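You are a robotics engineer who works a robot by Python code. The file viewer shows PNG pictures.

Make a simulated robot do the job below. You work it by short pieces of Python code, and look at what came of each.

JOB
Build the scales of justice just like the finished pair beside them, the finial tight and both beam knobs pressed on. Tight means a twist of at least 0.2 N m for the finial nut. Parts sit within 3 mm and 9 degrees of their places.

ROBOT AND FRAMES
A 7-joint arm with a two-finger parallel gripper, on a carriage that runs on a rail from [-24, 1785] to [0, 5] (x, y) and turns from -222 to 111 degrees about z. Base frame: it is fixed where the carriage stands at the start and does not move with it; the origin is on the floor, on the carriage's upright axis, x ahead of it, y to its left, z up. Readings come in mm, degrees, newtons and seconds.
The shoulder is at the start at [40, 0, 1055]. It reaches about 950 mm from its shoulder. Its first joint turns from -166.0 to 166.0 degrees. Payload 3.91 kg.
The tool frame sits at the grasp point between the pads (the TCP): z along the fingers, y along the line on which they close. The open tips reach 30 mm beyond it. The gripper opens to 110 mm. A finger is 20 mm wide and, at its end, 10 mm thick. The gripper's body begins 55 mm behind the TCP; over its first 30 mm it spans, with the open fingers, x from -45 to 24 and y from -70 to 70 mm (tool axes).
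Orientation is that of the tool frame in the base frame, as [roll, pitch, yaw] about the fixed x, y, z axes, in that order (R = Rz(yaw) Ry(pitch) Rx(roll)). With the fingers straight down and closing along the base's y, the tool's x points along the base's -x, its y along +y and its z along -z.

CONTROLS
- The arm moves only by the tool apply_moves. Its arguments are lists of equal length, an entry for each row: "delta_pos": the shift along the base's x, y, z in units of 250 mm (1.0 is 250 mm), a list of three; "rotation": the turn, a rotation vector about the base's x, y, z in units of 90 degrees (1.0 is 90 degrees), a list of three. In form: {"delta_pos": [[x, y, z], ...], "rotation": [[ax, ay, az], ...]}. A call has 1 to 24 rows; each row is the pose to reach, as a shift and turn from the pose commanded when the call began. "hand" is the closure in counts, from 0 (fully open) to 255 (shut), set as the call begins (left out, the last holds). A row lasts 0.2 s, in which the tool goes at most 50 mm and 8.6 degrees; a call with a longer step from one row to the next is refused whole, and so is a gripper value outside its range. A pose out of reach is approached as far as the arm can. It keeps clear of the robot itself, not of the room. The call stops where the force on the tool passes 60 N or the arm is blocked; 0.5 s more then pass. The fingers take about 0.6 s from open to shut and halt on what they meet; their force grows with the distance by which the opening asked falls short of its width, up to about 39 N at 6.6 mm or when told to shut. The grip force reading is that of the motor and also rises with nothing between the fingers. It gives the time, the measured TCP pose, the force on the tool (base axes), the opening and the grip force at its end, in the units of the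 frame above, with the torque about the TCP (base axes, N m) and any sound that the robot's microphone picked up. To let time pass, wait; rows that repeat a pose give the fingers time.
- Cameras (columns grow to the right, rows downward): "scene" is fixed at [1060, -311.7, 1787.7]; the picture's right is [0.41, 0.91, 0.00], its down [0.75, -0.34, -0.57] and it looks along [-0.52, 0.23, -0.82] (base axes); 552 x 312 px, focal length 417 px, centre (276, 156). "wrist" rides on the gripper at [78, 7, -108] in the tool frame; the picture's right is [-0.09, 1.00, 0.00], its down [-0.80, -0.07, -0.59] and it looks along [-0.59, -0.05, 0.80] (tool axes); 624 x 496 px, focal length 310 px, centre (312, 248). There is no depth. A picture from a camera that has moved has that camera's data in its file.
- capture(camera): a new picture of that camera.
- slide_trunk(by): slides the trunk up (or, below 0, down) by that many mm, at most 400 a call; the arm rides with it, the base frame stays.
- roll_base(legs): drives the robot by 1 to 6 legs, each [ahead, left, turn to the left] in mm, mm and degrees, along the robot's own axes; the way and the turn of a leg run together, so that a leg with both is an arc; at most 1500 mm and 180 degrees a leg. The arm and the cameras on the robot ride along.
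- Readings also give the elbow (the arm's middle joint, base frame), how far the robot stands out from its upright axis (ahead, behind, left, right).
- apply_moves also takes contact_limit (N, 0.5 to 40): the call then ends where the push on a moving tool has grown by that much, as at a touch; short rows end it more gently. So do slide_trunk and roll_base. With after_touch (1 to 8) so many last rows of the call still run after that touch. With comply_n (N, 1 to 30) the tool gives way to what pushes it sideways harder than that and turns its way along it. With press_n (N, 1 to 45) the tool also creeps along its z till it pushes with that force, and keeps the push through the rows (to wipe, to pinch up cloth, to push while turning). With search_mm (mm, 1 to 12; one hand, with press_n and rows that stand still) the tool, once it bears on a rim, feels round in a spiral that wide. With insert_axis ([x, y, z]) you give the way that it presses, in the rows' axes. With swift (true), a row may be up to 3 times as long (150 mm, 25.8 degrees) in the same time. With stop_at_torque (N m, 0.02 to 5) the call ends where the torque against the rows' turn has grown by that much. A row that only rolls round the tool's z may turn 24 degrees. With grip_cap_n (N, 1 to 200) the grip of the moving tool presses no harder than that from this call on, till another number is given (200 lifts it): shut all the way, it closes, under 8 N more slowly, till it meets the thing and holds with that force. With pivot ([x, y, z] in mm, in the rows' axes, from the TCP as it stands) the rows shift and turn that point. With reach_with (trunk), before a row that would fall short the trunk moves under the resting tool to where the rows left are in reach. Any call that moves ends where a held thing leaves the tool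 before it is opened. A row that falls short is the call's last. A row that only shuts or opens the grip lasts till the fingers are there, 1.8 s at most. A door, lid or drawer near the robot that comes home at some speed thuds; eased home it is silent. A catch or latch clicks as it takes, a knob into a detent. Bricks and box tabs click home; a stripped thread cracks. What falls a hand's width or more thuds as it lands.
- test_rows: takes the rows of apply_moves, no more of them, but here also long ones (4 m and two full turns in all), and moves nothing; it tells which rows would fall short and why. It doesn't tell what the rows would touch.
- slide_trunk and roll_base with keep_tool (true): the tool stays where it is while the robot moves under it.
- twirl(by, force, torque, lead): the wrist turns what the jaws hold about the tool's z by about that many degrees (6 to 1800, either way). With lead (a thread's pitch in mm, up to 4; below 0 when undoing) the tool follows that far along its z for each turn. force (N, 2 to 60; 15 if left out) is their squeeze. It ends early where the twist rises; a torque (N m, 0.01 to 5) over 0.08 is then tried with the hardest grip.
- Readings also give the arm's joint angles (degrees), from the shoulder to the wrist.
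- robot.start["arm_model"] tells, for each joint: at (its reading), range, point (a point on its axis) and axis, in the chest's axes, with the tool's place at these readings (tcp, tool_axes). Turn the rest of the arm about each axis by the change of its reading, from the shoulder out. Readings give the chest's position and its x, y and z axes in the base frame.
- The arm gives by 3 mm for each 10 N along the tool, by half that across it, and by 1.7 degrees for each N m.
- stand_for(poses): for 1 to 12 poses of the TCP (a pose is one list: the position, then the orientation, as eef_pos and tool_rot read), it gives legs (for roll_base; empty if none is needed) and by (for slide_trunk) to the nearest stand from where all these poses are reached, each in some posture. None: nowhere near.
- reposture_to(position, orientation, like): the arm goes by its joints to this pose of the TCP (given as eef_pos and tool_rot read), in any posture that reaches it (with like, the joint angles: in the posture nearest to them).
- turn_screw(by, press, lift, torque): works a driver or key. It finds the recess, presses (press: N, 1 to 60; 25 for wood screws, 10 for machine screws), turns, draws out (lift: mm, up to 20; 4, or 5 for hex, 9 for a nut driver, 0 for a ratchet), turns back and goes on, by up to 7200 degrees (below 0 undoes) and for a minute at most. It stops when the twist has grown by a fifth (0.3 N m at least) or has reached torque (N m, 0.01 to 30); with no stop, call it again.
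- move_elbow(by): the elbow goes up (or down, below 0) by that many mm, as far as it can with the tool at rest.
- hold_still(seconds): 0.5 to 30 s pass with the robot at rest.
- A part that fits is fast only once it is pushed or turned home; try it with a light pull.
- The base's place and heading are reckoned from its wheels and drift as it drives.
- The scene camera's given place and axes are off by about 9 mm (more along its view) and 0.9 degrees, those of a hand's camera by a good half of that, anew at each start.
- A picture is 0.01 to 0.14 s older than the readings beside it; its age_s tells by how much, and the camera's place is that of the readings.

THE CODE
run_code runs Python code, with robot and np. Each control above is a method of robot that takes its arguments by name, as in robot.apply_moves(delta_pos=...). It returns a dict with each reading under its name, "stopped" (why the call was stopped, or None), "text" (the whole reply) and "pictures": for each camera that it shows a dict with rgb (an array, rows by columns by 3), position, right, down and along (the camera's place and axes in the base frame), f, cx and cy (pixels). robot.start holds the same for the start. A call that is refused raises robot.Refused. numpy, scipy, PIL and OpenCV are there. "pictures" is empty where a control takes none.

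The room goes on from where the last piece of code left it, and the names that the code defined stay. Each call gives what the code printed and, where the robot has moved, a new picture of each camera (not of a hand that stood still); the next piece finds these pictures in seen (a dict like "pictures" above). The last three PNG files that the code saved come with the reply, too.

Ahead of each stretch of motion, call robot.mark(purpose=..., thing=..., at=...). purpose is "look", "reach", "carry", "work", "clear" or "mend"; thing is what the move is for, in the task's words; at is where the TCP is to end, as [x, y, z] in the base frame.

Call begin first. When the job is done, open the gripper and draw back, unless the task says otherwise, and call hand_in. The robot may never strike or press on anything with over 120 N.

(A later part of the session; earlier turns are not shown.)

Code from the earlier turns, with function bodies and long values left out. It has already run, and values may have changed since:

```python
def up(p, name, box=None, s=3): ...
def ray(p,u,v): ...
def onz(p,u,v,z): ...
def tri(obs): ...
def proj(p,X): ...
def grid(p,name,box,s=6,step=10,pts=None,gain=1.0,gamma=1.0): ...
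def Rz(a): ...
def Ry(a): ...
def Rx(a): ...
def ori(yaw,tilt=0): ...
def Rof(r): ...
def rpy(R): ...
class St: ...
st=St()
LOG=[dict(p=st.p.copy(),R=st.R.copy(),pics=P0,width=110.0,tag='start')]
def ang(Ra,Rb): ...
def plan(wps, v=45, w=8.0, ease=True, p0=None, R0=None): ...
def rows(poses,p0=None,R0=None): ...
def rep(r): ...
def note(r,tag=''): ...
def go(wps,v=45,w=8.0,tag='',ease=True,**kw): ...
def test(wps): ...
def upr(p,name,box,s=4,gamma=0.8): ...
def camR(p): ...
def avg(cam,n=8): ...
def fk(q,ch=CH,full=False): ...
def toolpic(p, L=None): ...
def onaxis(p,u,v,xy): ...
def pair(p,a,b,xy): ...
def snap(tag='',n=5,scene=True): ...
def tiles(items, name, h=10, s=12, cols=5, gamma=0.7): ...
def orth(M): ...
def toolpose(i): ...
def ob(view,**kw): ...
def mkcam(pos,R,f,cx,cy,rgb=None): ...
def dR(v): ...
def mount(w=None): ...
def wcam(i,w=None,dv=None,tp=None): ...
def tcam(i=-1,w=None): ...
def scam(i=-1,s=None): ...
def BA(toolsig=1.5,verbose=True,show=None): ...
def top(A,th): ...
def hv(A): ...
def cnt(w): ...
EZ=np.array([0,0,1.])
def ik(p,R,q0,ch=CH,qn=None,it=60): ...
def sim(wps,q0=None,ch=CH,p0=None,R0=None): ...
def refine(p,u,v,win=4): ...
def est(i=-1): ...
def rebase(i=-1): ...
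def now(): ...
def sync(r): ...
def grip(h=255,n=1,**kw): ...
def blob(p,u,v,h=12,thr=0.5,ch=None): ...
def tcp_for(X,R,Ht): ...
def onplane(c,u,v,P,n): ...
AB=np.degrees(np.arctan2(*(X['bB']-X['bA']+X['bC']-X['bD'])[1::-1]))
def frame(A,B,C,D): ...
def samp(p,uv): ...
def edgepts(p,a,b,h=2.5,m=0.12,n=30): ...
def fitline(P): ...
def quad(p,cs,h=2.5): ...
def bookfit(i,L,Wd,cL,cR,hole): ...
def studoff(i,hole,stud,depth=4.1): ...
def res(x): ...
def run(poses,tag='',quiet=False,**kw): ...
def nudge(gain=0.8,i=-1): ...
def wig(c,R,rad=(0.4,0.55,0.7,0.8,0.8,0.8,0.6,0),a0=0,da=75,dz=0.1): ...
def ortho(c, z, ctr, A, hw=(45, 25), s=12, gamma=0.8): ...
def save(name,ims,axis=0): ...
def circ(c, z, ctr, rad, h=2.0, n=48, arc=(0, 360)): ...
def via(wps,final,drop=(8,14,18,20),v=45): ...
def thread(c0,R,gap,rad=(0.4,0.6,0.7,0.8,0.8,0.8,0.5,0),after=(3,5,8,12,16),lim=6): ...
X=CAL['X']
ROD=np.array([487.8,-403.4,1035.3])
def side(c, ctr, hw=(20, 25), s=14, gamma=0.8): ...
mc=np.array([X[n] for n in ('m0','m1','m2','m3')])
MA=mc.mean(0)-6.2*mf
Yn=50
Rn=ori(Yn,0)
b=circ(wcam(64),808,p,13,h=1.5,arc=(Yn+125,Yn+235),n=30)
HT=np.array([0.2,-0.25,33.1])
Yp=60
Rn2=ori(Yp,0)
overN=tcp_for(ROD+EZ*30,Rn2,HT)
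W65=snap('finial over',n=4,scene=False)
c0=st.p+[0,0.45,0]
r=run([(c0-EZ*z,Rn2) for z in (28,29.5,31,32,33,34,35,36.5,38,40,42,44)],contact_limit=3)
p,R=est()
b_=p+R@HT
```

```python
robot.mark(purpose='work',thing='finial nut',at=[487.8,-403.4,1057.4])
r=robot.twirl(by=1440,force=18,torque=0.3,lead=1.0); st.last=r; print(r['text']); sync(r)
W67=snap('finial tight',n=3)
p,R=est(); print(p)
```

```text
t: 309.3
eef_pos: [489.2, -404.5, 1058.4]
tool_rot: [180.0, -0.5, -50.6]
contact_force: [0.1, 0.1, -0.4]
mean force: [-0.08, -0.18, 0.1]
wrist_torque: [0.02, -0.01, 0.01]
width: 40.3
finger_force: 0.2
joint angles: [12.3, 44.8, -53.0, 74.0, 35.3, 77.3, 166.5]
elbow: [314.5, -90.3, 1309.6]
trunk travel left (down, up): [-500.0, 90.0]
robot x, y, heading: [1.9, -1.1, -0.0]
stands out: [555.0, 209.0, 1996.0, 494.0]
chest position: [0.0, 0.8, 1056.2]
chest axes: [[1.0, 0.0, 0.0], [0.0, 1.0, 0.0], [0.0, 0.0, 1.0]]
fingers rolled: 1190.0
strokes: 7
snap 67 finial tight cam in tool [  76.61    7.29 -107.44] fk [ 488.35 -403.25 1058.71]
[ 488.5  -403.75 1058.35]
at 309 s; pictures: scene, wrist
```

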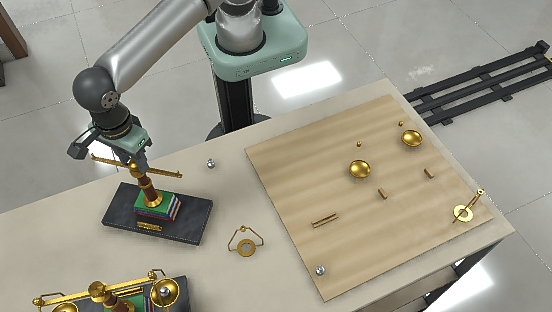

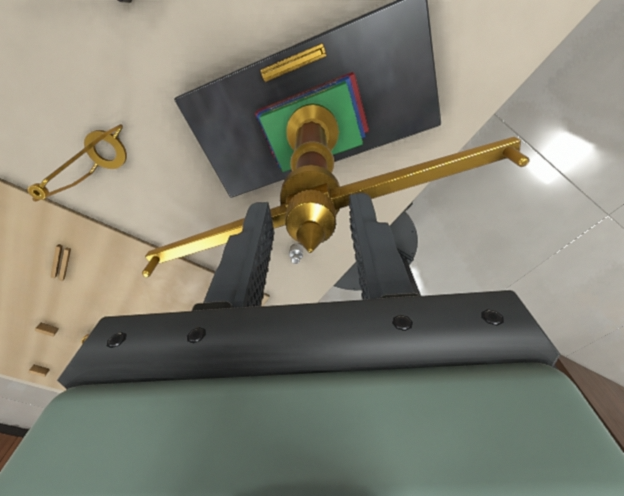

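```python
print({k:v for k,v in r.items() if k not in ('text','pictures')})
tiles([(LOG[i]['pics']['wrist'],310,249,'tip %d'%i) for i in (64,66,67)],'b.png',h=14,s=14,cols=3)
c=wcam(67)
tiles([(W67,*proj(c,X[n]),n) for n in ('bA','bB','bC','bD')]+[(LOG[67]['pics']['scene'],*proj(scam(),X[n]),n) for n in ('bA','bB','bC','bD')],'a.png',cols=4)
save('c.png',[side(wcam(67),[ROD[0],ROD[1],1030],(25,40),10),side(wcam(66),[ROD[0],ROD[1],1030],(25,40),10)],1)
```

```text
{'stopped': None, 't': 309.3, 'eef_pos': [489.2, -404.5, 1058.4], 'tool_rot': [180.0, -0.5, -50.6], 'contact_force': [0.1, 0.1, -0.4], 'mean force': [-0.08, -0.18, 0.1], 'wrist_torque': [0.02, -0.01, 0.01], 'width': 40.3, 'finger_force': 0.2, 'joint angles': [12.3, 44.8, -53.0, 74.0, 35.3, 77.3, 166.5], 'elbow': [314.5, -90.3, 1309.6], 'trunk travel left (down, up)': [-500.0, 90.0], 'robot x, y, heading': [1.9, -1.1, -0.0], 'stands out': [555.0, 209.0, 1996.0, 494.0], 'chest position': [0.0, 0.8, 1056.2], 'chest axes': [[1.0, 0.0, 0.0], [0.0, 1.0, 0.0], [0.0, 0.0, 1.0]], 'fingers rolled': 1190.0, 'strokes': 7}
at 309 s; pictures: b.png, a.png, c.png
```

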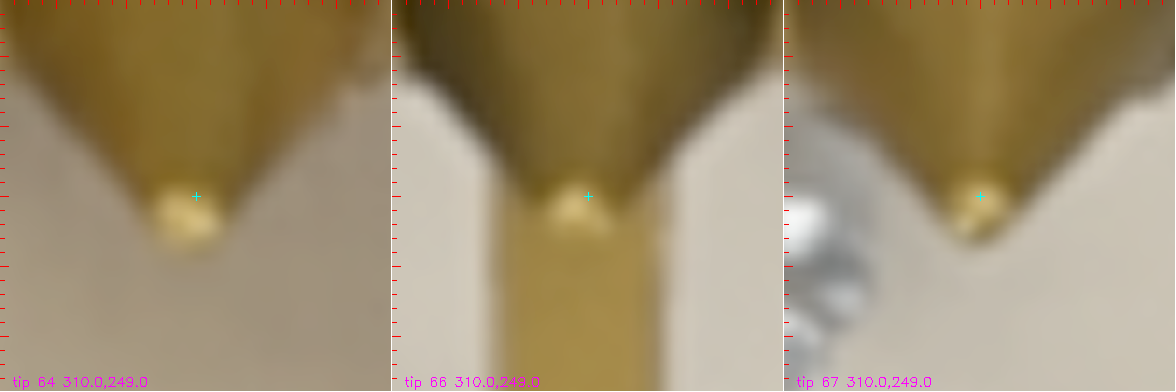

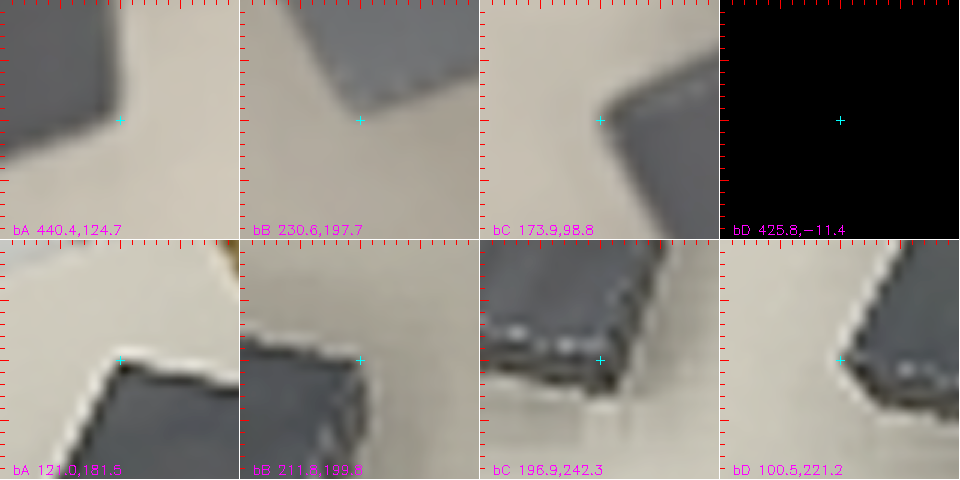

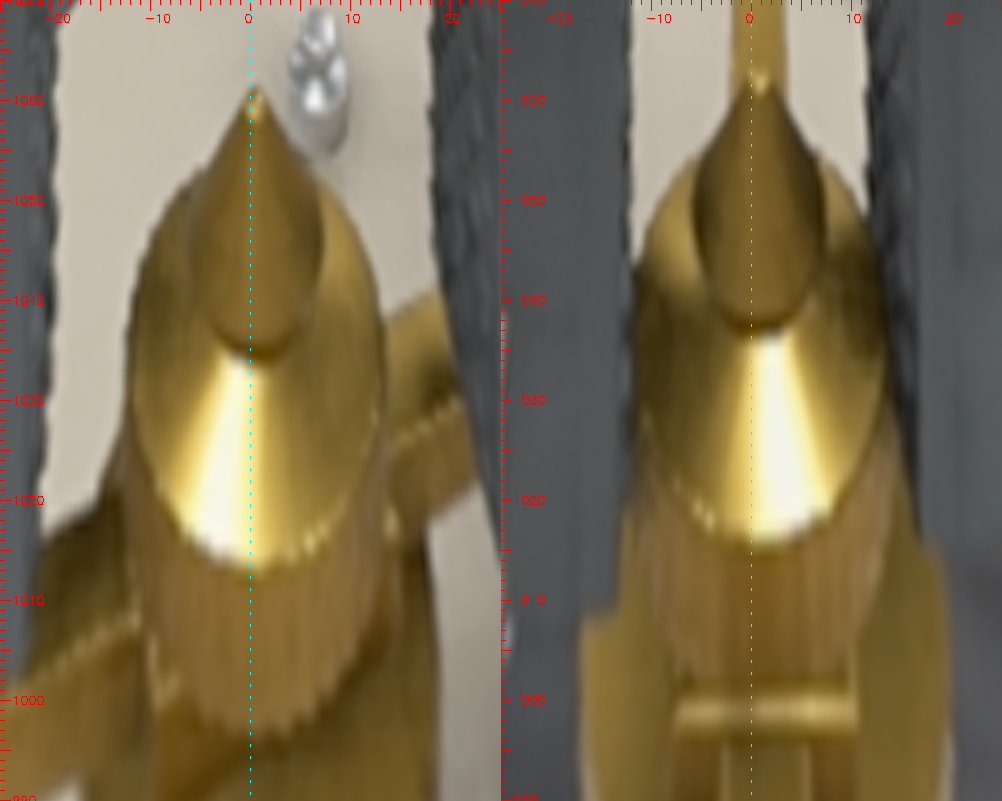

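```python
r=robot.twirl(by=720,force=18,torque=0.3,lead=1.0); st.last=r; print(r['text']); sync(r)
W68=snap('finial tight2',n=3)
p,R=est(); print(p)
save('c.png',[side(wcam(68),[ROD[0],ROD[1],1030],(25,40),10)],1)
```

```text
t: 343.9
eef_pos: [486.9, -405.0, 1057.2]
tool_rot: [180.0, 0.1, 81.4]
contact_force: [0.4, 1.0, 0.3]
mean force: [-0.18, -0.08, -0.16]
wrist_torque: [0.01, -0.01, -0.02]
width: 39.5
finger_force: 0.1
joint angles: [27.5, 37.0, -23.9, 73.9, 14.8, 71.9, 46.9]
elbow: [259.8, -134.3, 1335.8]
trunk travel left (down, up): [-500.0, 90.0]
robot x, y, heading: [1.9, -1.1, -0.0]
stands out: [547.0, 209.0, 1996.0, 458.0]
chest position: [0.0, 0.8, 1056.2]
chest axes: [[1.0, 0.0, 0.0], [0.0, 1.0, 0.0], [0.0, 0.0, 1.0]]
fingers rolled: 216.0
strokes: 4
stopped: the twist at the wrist rose to the torque asked for
snap 68 finial tight2 cam in tool [  79.12    6.82 -108.44] fk [ 487.76 -403.32 1058.14]
[ 487.29 -404.06 1057.64]
at 344 s; pictures: scene, wrist, c.png
```

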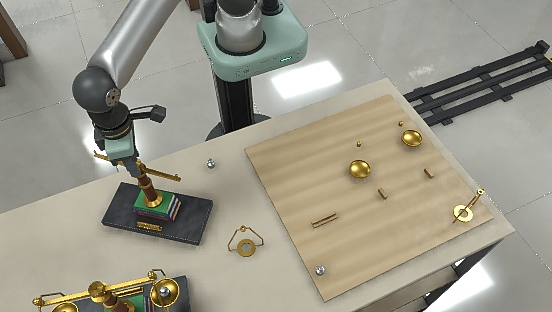

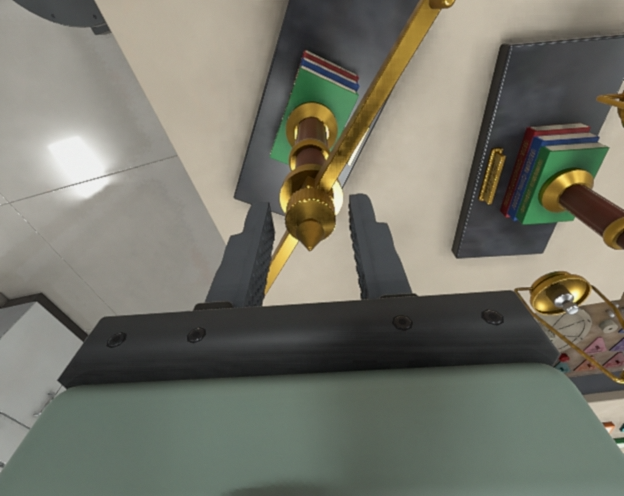

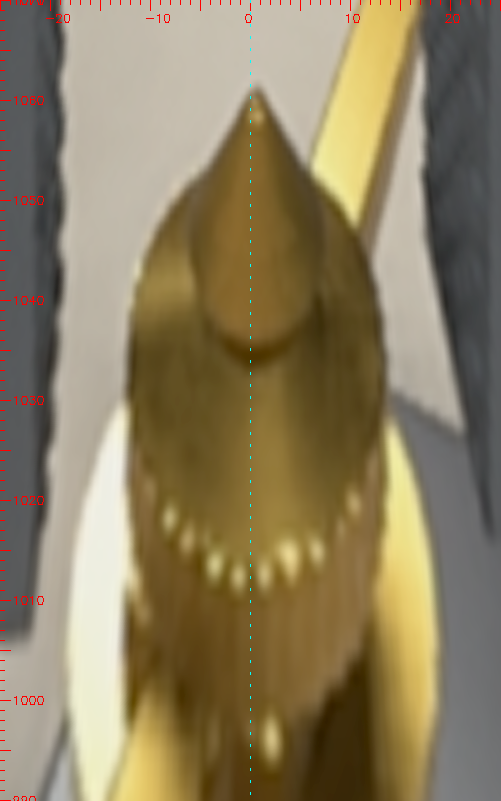

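```python
save('a.png',[ortho(wcam(i),1024.3,ROD,AB,(115,25),6) for i in (65,67,68)]+[ortho(scam(68),1024.3,ROD,AB,(115,25),6)],0)
AMo=np.degrees(np.arctan2(*(mc[1]-mc[0]+mc[2]-mc[3])[1::-1])); print('model base az',AMo)
save('b.png',[ortho(scam(2),1024.3,MA,AMo,(115,25),6),ortho(wcam(68),869.5,ROD,AB,(115,40),6),ortho(scam(68),821.3,ROD,AB,(138,75),5)[:, :1381]],0)
```

```text
model base az 80.42761481341749
at 344 s; pictures: a.png, b.png
```

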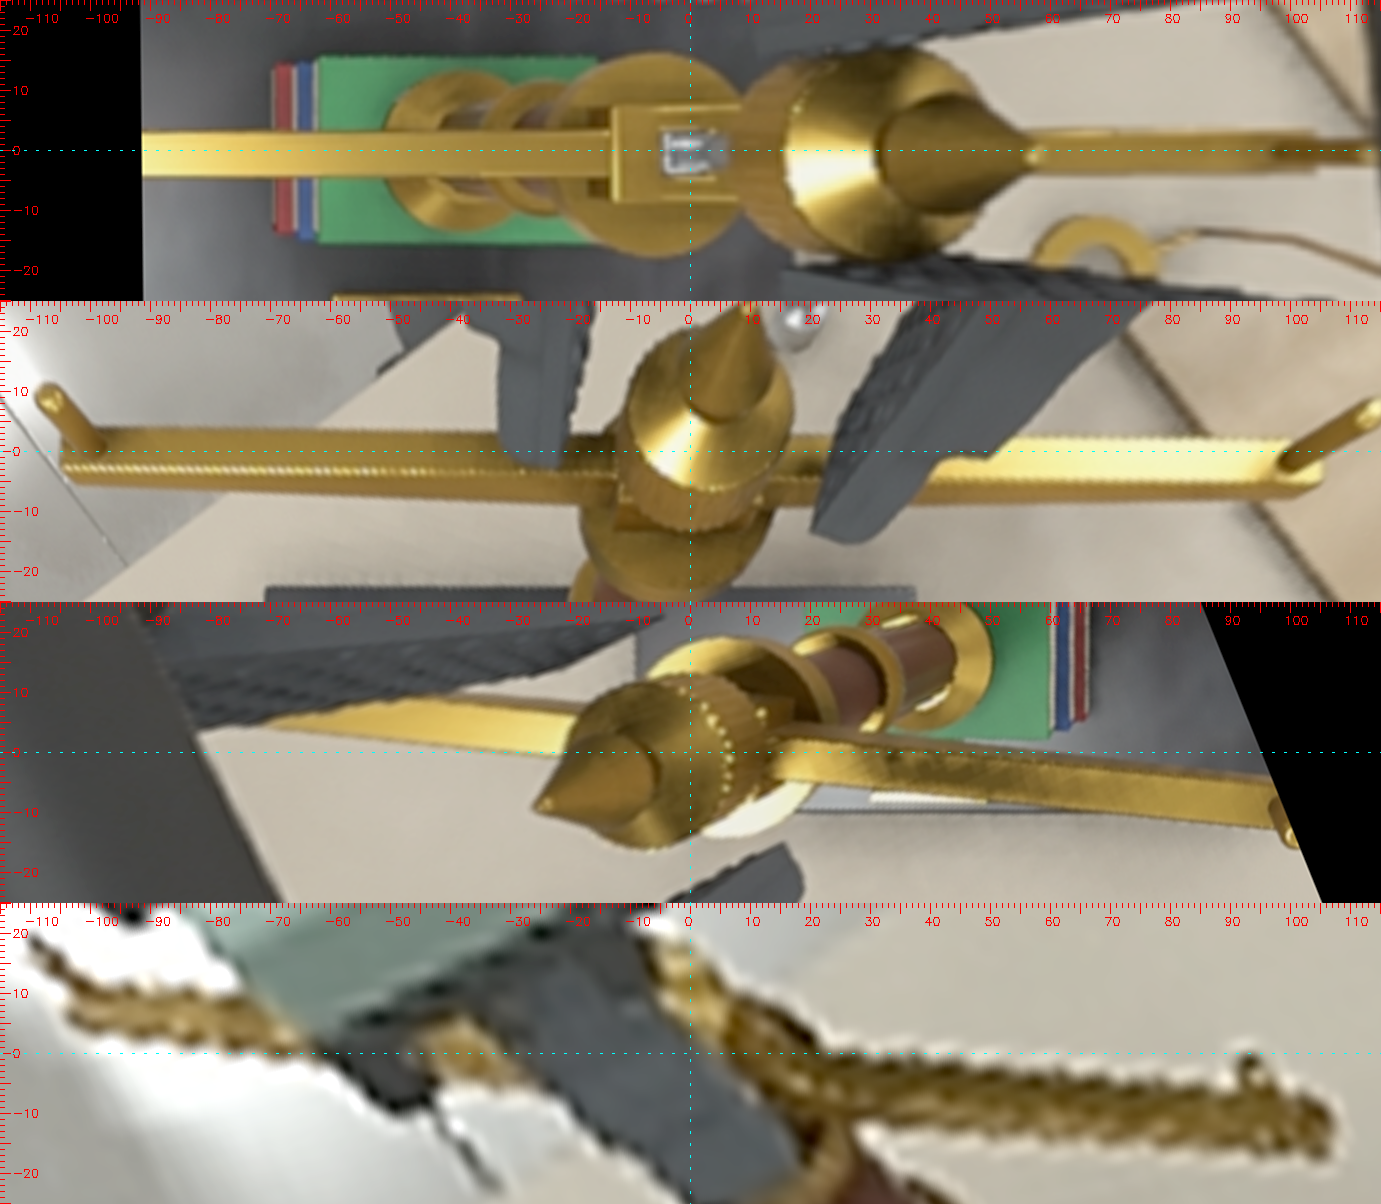

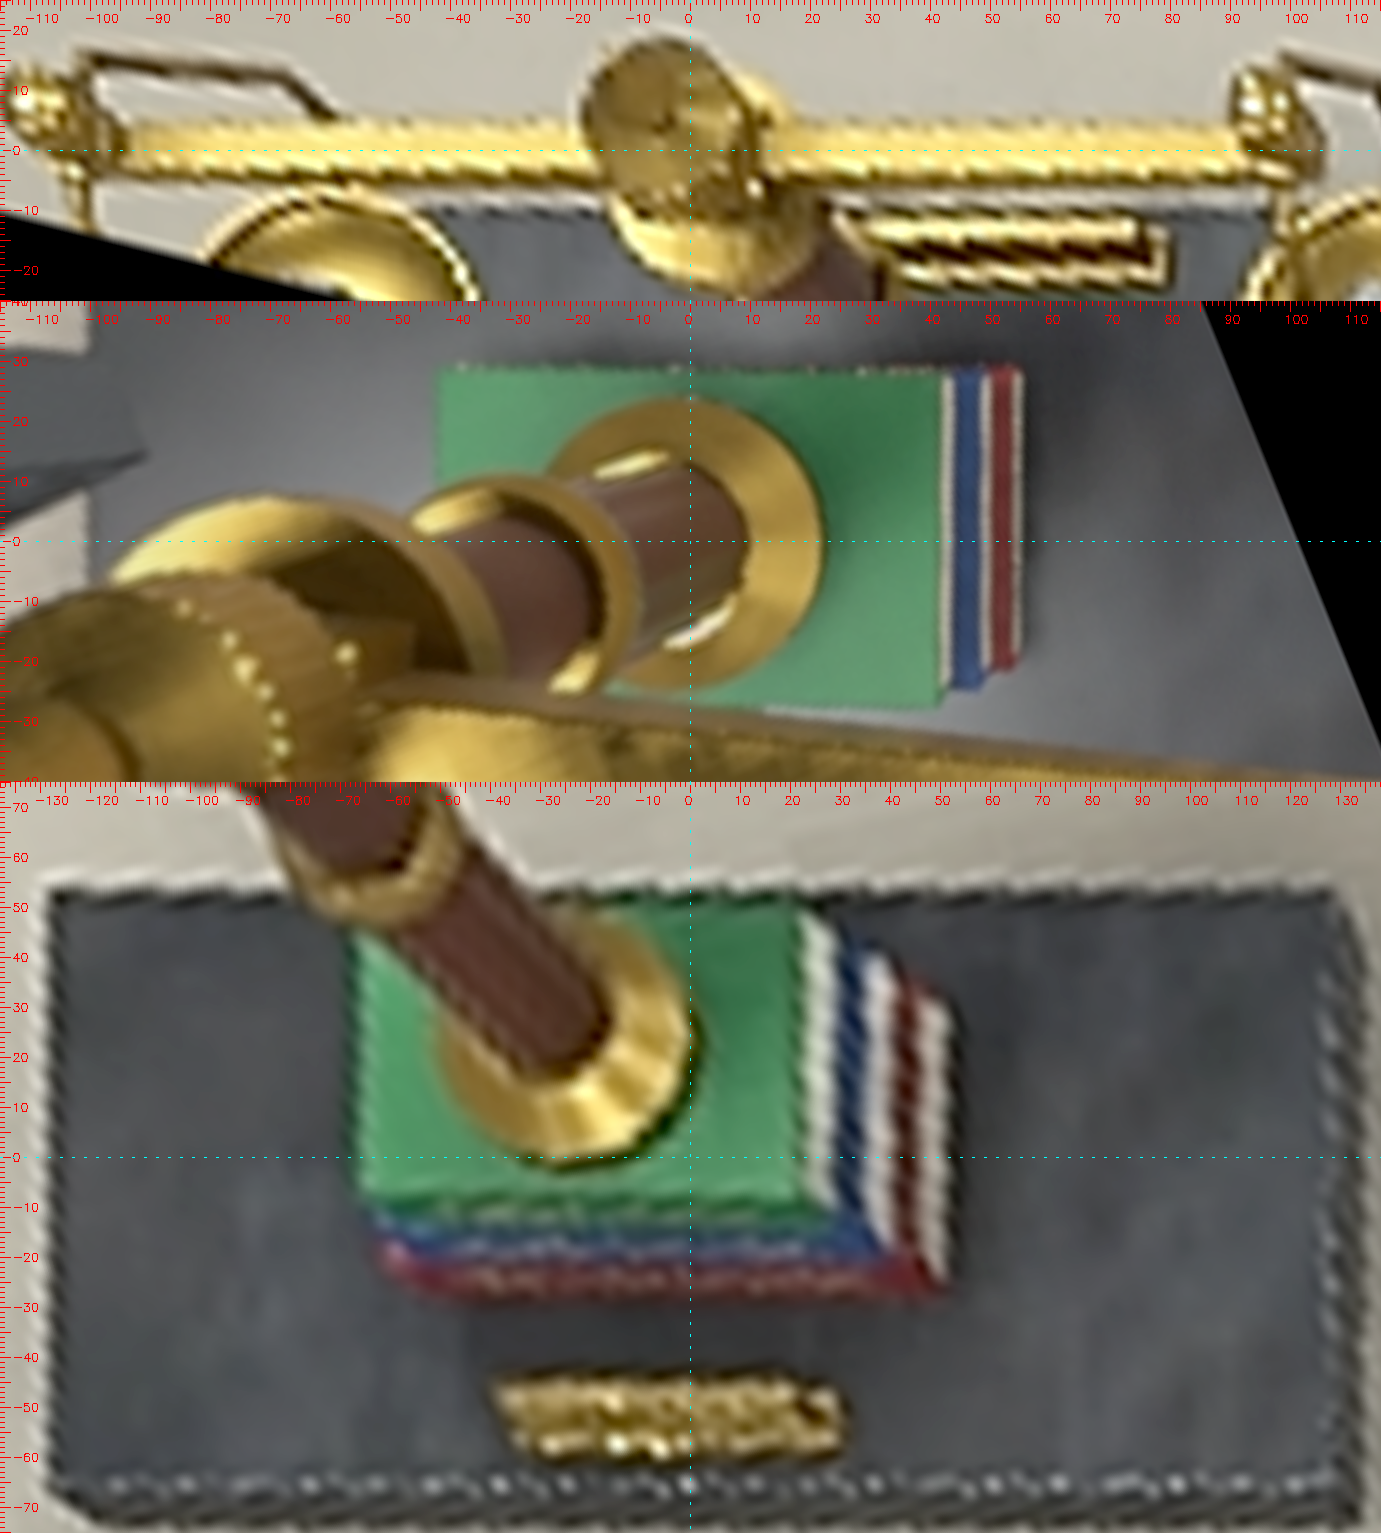

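```python
robot.mark(purpose='mend',thing='beam',at=[487.8,-403.4,1048.5])
Y0=np.degrees(np.arctan2(st.R[1,1],st.R[0,1]))-90; print(Y0)
c0=np.array([487.8,-403.4,1057.6]); nudge(1.0)
Ya=48.95-15.5-4-90; Yb=53.75-15.5-90
ps=[(c0,ori(y)) for y in np.linspace(Y0,Ya,6)[1:]]+[(c0-EZ*z,ori(Ya)) for z in (3,7,9)]
r=run(ps,hand=cnt(100))
W69=snap('spanner',n=3,scene=False)
save('a.png',[ortho(wcam(69),1024.3,ROD,AB,(115,35),6)],0)
```

```text
-98.56640772745573
frame shift [-0.04  0.1  -0.03] [ 0.03 -0.02 -0.  ]
t 345.8 pos [487.8, -403.2, 1047.6] rot [179.9, 0.2, 119.7] F [0.3, 0.1, 0.2] T [-0.03, 0.0, -0.02] w 100.2 ff 0.1 stopped None
   q [32.2, 36.3, -15.8, 74.8, 9.9, 70.0, 11.9] elbow [248.8, -145.8, 1340.1] trunk [-500.0, 90.0] {"joints allow a turn about the tool's z of": [180.0, -220.0]}
   cmd [ 487.8 -403.4 1048.6] err [ 0.27  0.56 -0.2 ] rot err 0.34
snap 69 spanner cam in tool [  76.84    7.29 -110.36] fk [ 488.35 -402.47 1049.2 ]
at 346 s; pictures: scene, wrist, a.png
```

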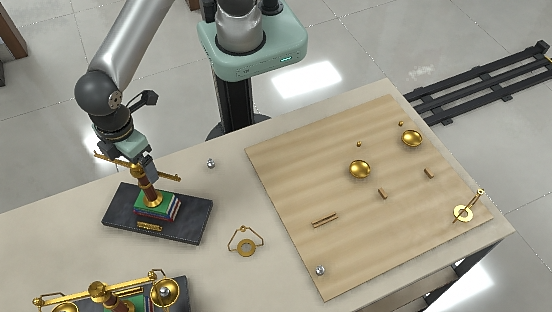

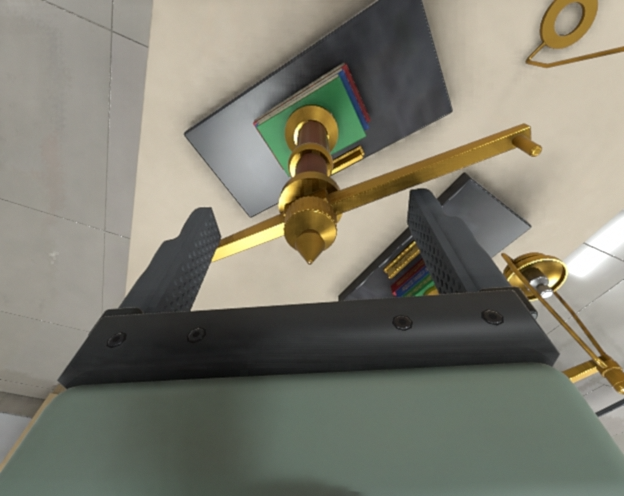

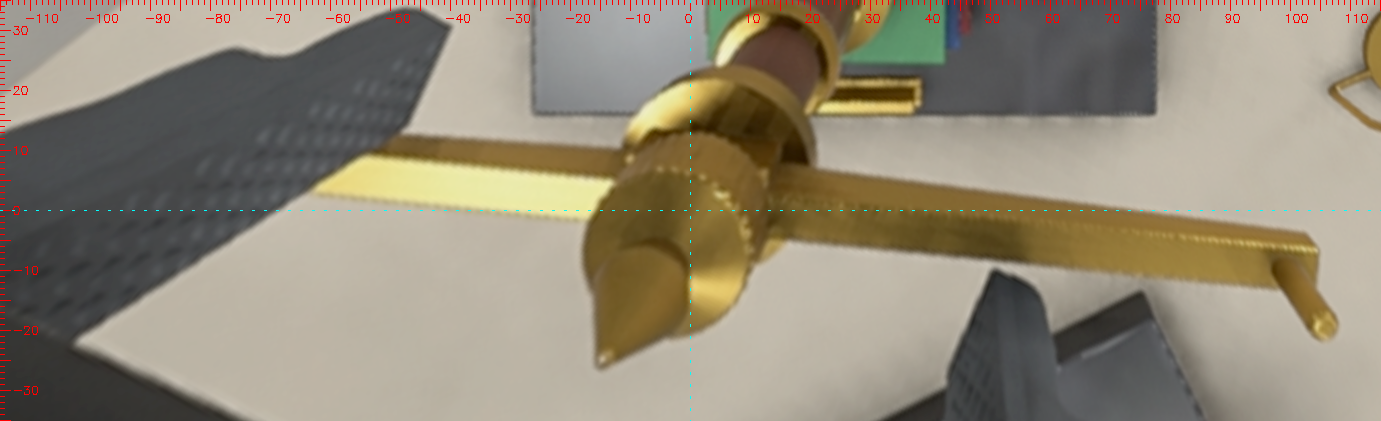

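```python
c1=st.p.copy()
r=run([(c1,ori(y)) for y in np.linspace(Ya,Yb,9)[1:]]+[(c1,ori(Yb))]*2,stop_at_torque=0.7)
W70=snap('spanner2',n=4)
save('a.png',[ortho(wcam(70),1024.3,ROD,AB,(115,35),6),ortho(scam(70),1024.3,ROD,AB,(115,25),6)],0)
save('b.png',[ortho(wcam(i),1037.3,ROD,AB,(18,18),18) for i in (69,70)],1)
```

```text
t 348.0 pos [487.9, -403.1, 1047.4] rot [179.9, 0.2, 128.3] F [-0.3, -1.1, 0.3] T [-0.02, 0.0, -0.11] w 100.2 ff 0.4 stopped None
   q [33.3, 36.1, -14.0, 74.9, 8.8, 69.8, 4.0] elbow [246.3, -147.9, 1342.8] trunk [-500.0, 90.0] {'mean force': [-0.37, -0.46, 0.43], "joints allow a turn about the tool's z of": [190.0, -210.0]}
   cmd [ 487.8 -403.4 1048.6] err [ 0.26  0.69 -0.46] rot err 0.23
snap 70 spanner2 cam in tool [  76.32    6.49 -110.16] fk [ 488.22 -402.32 1048.88]
at 348 s; pictures: scene, wrist, a.png, b.png
```

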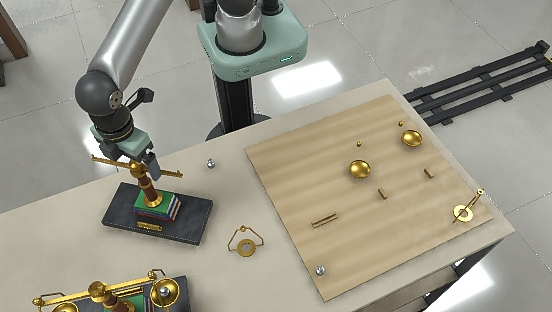

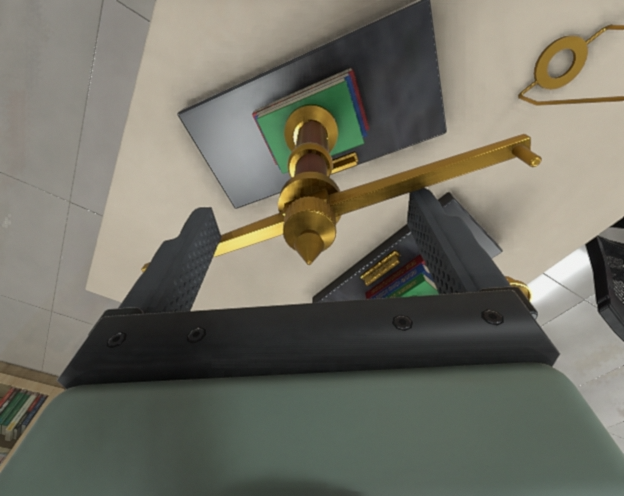

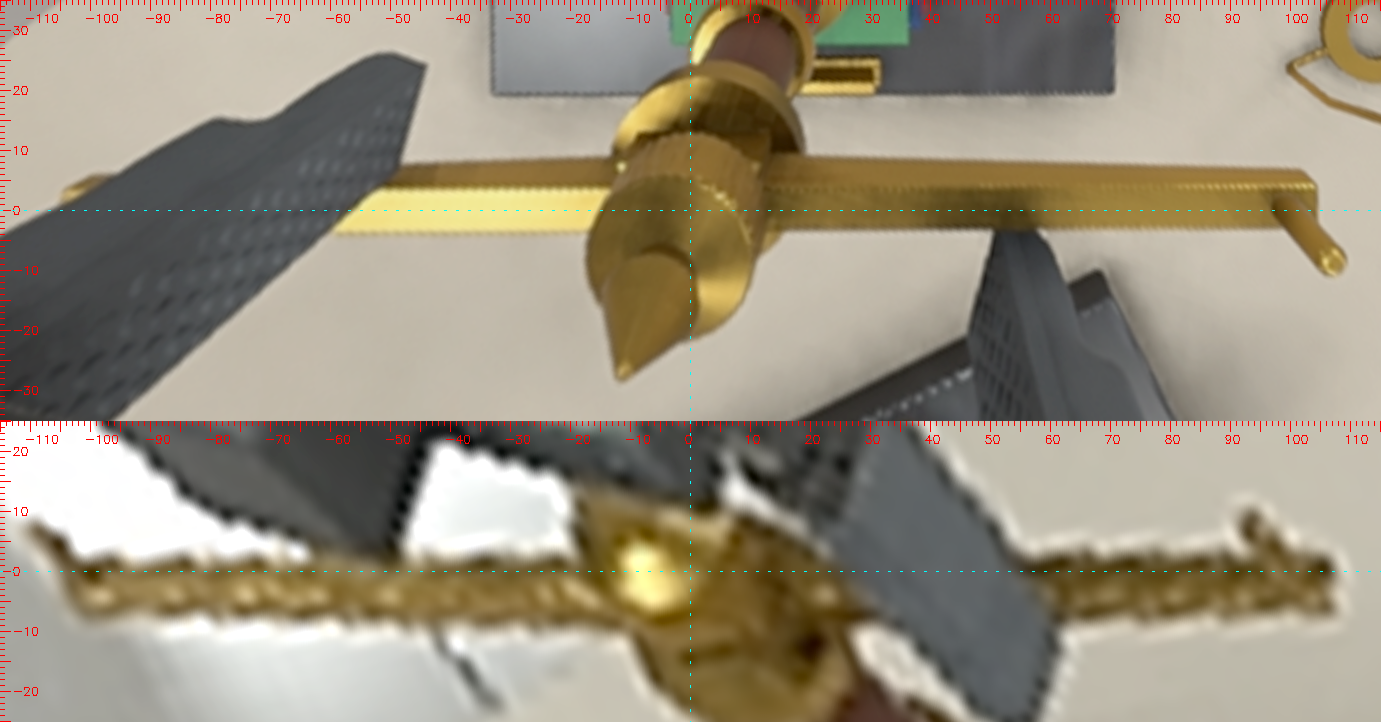

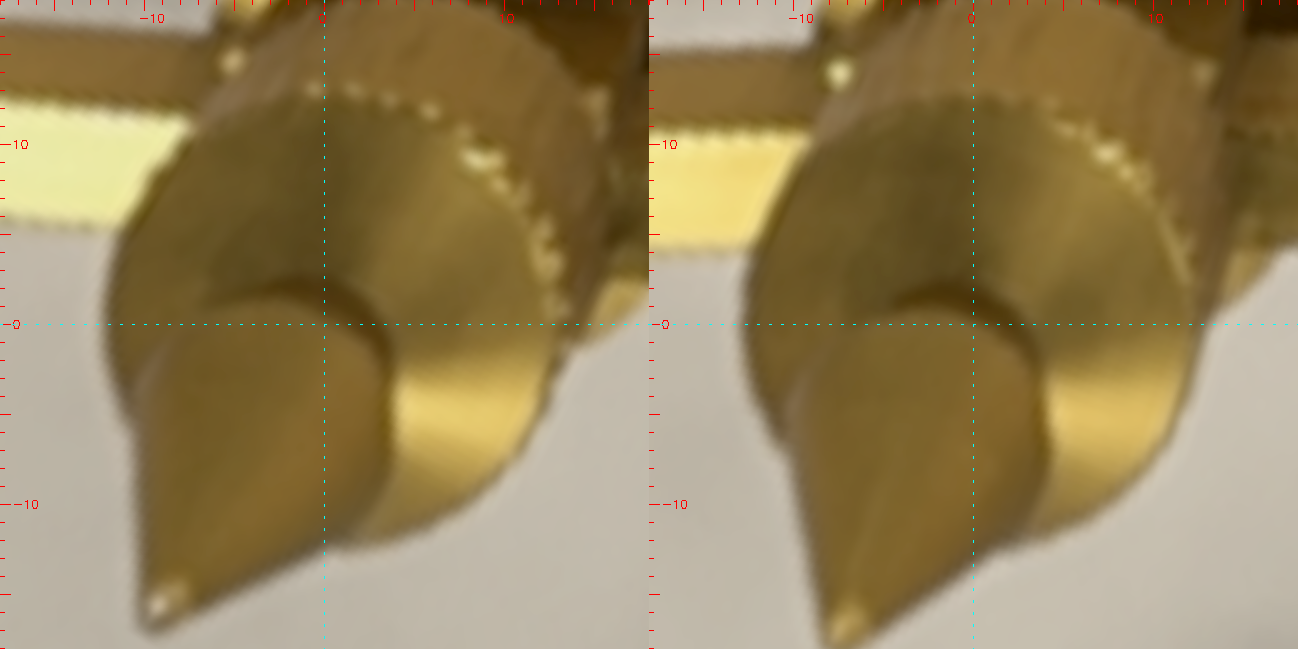

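```python
robot.mark(purpose='work',thing='finial nut',at=[487.8,-403.4,1058])
Yc=Yb-2
c2=c1+EZ*9.6+[-0.1,-0.5,0]
r=run([(c1+EZ*2,ori(Yc)),(c1+EZ*7,ori(Yc)),(c2,ori(Yc))],quiet=True)
r=grip(255,n=2,grip_cap_n=200)
W71=snap('check0',n=3,scene=False)
t0=r['wrist_torque']
r=run([(c2,ori(Yc-0.25*k)) for k in range(1,17)],stop_at_torque=0.24)
print(r['text'])
W72=snap('check1',n=3,scene=False)
save('a.png',[ortho(wcam(i),1024.3,ROD,AB,(115,25),6) for i in (71,72)],0)
```

```text
t 350.0 pos [488.7, -403.9, 1057.8] rot [179.9, 0.4, 126.6] F [-0.3, -0.2, -0.3] T [0.0, 0.01, -0.01] w 24.8 ff 39.0 stopped None
   q [33.2, 35.8, -14.4, 73.9, 8.9, 71.2, 5.6] elbow [244.8, -144.2, 1339.0] trunk [-500.0, 90.0] {'mean force': [0.01, -0.05, -0.03], "joints allow a turn about the tool's z of": [190.0, -210.0]}
   cmd [ 487.7 -403.9 1058.2] err [ 0.51  0.42 -0.07] rot err 0.54
snap 71 check0 cam in tool [  77.65    7.48 -109.43] fk [ 487.72 -403.06 1058.45]
t 355.7 pos [488.7, -403.9, 1057.8] rot [179.9, 0.2, 122.6] F [-0.3, -1.6, -0.2] T [0.01, -0.03, 0.02] w 24.8 ff 38.6 stopped None
   q [32.6, 35.8, -15.3, 73.9, 9.4, 71.2, 9.3] elbow [247.6, -143.2, 1343.5] trunk [-500.0, 90.0] {"joints allow a turn about the tool's z of": [180.0, -200.0]}
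   cmd [ 487.7 -403.9 1058.2] err [0.69 0.44 0.37] rot err 0.42
t: 355.7
eef_pos: [488.7, -403.9, 1057.8]
tool_rot: [179.9, 0.2, 122.6]
contact_force: [-0.3, -1.6, -0.2]
wrist_torque: [0.01, -0.03, 0.02]
width: 24.8
finger_force: 38.6
joint angles: [32.6, 35.8, -15.3, 73.9, 9.4, 71.2, 9.3]
elbow: [247.6, -143.2, 1343.5]
joints allow a turn about the tool's z of: [180.0, -200.0]
trunk travel left (down, up): [-500.0, 90.0]
robot x, y, heading: [1.9, -1.1, -0.0]
stands out: [548.0, 209.0, 1996.0, 458.0]
chest position: [0.0, 0.7, 1056.2]
chest axes: [[1.0, -0.0001, 0.0], [0.0001, 1.0, 0.0001], [0.0, -0.0001, 1.0]]
snap 72 check1 cam in tool [  79.14    6.89 -109.67] fk [ 488.07 -403.03 1059.33]
at 356 s; pictures: scene, wrist, a.png
```

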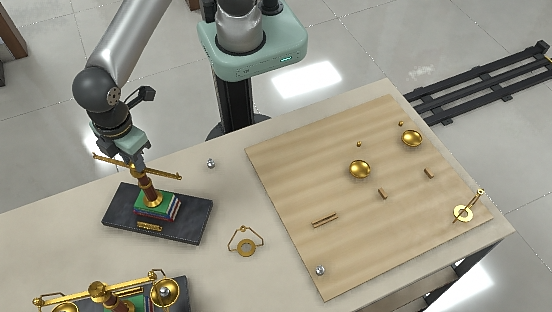

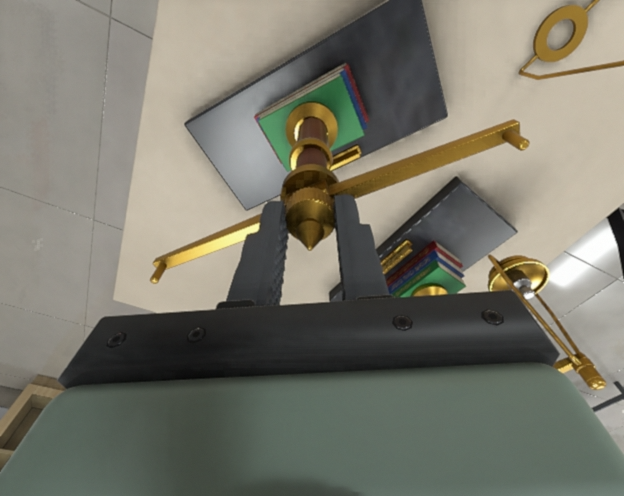

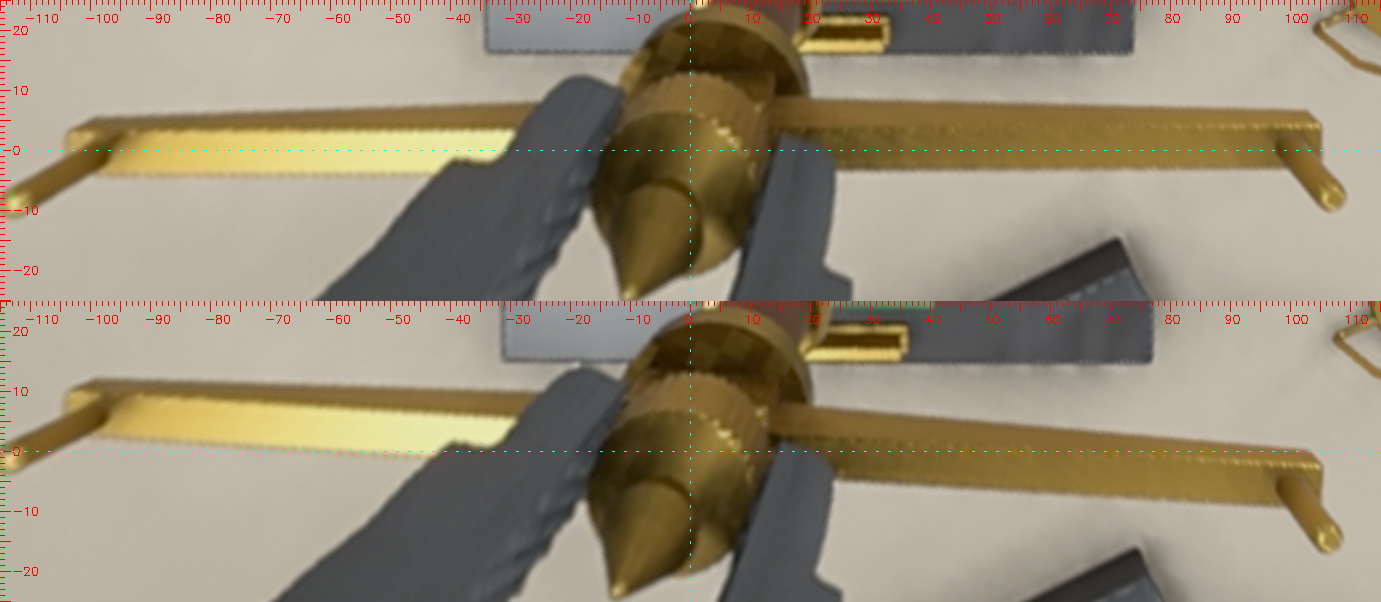

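```python
def beamang(i):
    c=wcam(i); out=[]
    for sgn,(a,b) in ((1,(45,92)),(-1,(-92,-50))):
        pass
    return out
Yd=Yc-4
r=run([(c2,ori(Yd-0.6*k)) for k in range(1,25)],stop_at_torque=0.32)
print(r['text'])
W73=snap('check2',n=3,scene=False)
save('a.png',[ortho(wcam(i),1024.3,ROD,AB,(115,25),6) for i in (72,73)],0)
tiles([(LOG[i]['pics']['wrist'],516,130,'pin %d'%i) for i in (71,72,73)],'b.png',h=28,s=8,cols=3)
```

```text
t 358.9 pos [488.7, -403.8, 1057.8] rot [179.9, 0.3, 118.3] F [-0.6, -0.4, -0.5] T [0.01, -0.02, -0.04] w 24.7 ff 38.6 stopped stopped in row 10: the torque grew by the amount asked; the commanded pose is now the measured one
   q [32.0, 35.9, -16.2, 74.0, 9.9, 71.2, 13.3] elbow [247.7, -140.8, 1340.3] trunk [-500.0, 90.0] {"joints allow a turn about the tool's z of": [180.0, -220.0], 'stopped in row 10': 'the torque grew by the amount asked; the commanded pose is now the measured one'}
   cmd [ 488.36 -403.16 1058.21] err [0. 0. 0.] rot err 0.05
t: 358.9
eef_pos: [488.7, -403.8, 1057.8]
tool_rot: [179.9, 0.3, 118.3]
contact_force: [-0.6, -0.4, -0.5]
wrist_torque: [0.01, -0.02, -0.04]
width: 24.7
finger_force: 38.6
joint angles: [32.0, 35.9, -16.2, 74.0, 9.9, 71.2, 13.3]
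elbow: [247.7, -140.8, 1340.3]
joints allow a turn about the tool's z of: [180.0, -220.0]
trunk travel left (down, up): [-500.0, 90.0]
robot x, y, heading: [1.9, -1.1, -0.0]
stands out: [548.0, 209.0, 1996.0, 458.0]
chest position: [0.0, 0.8, 1056.2]
chest axes: [[1.0, 0.0, 0.0], [0.0, 1.0, 0.0], [0.0, 0.0, 1.0]]
stopped in row 10: the torque grew by the amount asked; the commanded pose is now the measured one
snap 73 check2 cam in tool [  77.55    6.13 -108.2 ] fk [ 488.02 -402.51 1058.62]
at 359 s; pictures: scene, wrist, a.png, b.png
```

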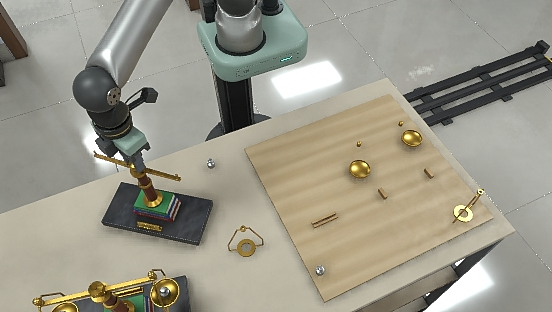

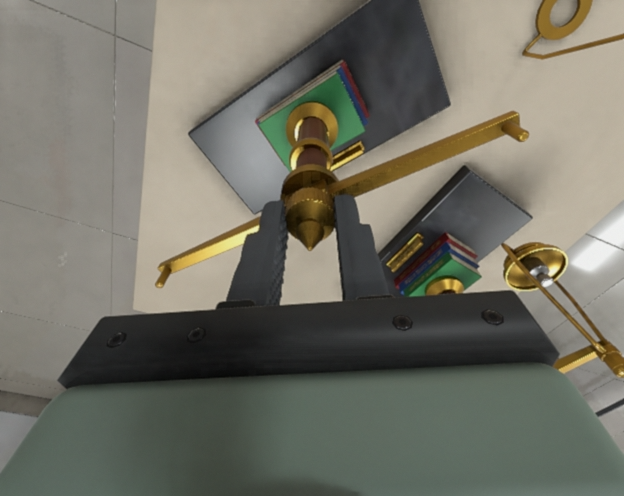

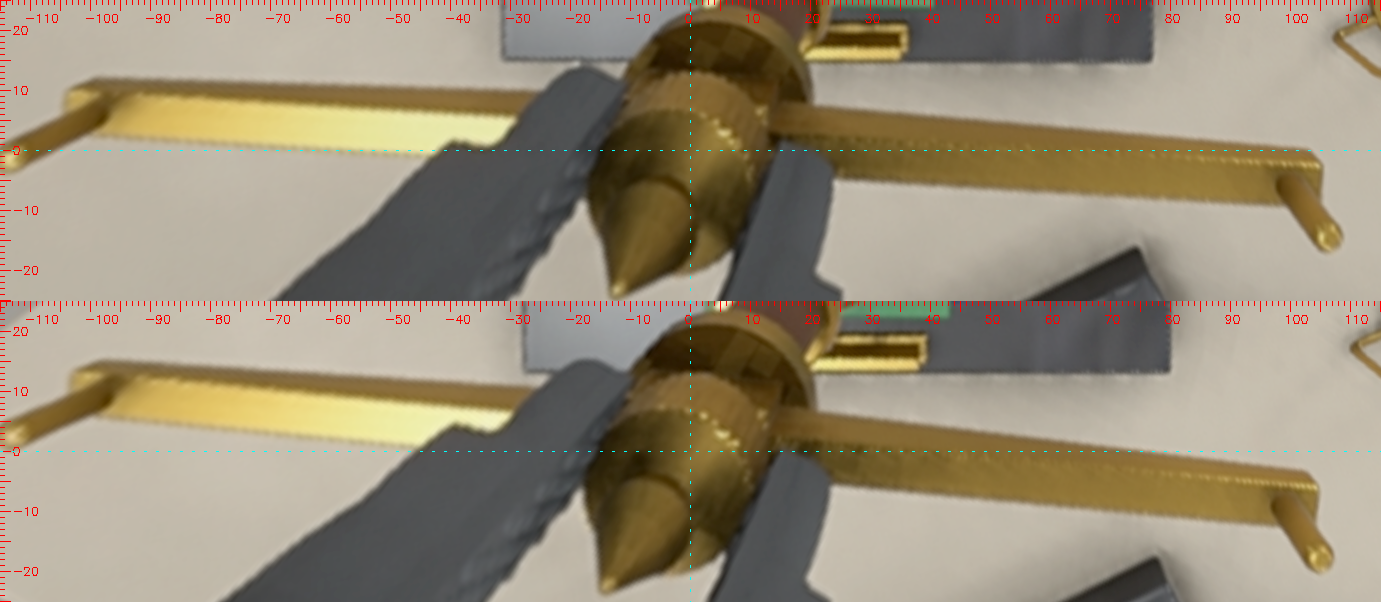

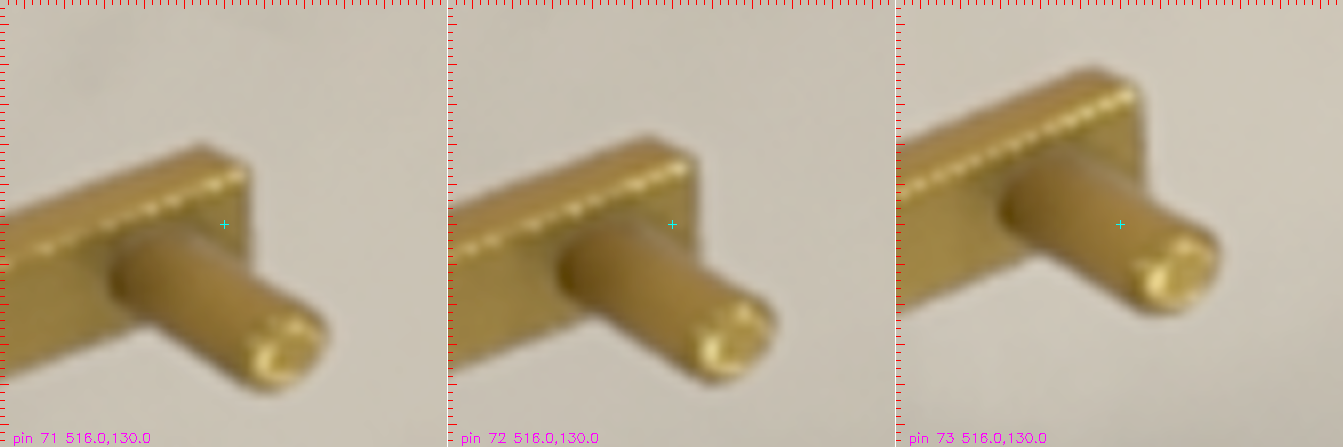

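```python
robot.mark(purpose='mend',thing='beam',at=[487.8,-403.4,1058])
Ye=np.degrees(np.arctan2(st.R[1,1],st.R[0,1]))-90; p0=st.p.copy(); R0=st.R.copy()
r=run([(p0,Rz(a)@R0) for a in (0.8,1.8,2.8,3.8,4.7,5.3)],stop_at_torque=0.2)
W74=snap('check3',n=4)
save('a.png',[ortho(wcam(i),1024.3,ROD,AB,(115,25),6) for i in (73,74)],0)
tiles([(LOG[i]['pics']['wrist'],516,130,'pin %d'%i) for i in (73,74)],'b.png',h=28,s=8,cols=2)
```

```text
t 360.7 pos [488.7, -403.9, 1057.8] rot [180.0, 0.2, 123.4] F [0.8, 0.4, -0.4] T [0.0, -0.04, -0.18] w 24.6 ff 39.4 stopped None
   q [32.7, 35.8, -15.1, 74.0, 9.2, 71.1, 8.7] elbow [247.6, -146.0, 1343.8] trunk [-500.0, 90.0] {"joints allow a turn about the tool's z of": [180.0, -200.0]}
   cmd [ 488.36 -403.16 1058.21] err [-0.1  -0.18 -0.05] rot err 0.21
snap 74 check3 cam in tool [  77.59    7.09 -108.47] fk [ 487.83 -402.78 1058.52]
at 361 s; pictures: scene, wrist, a.png, b.png
```

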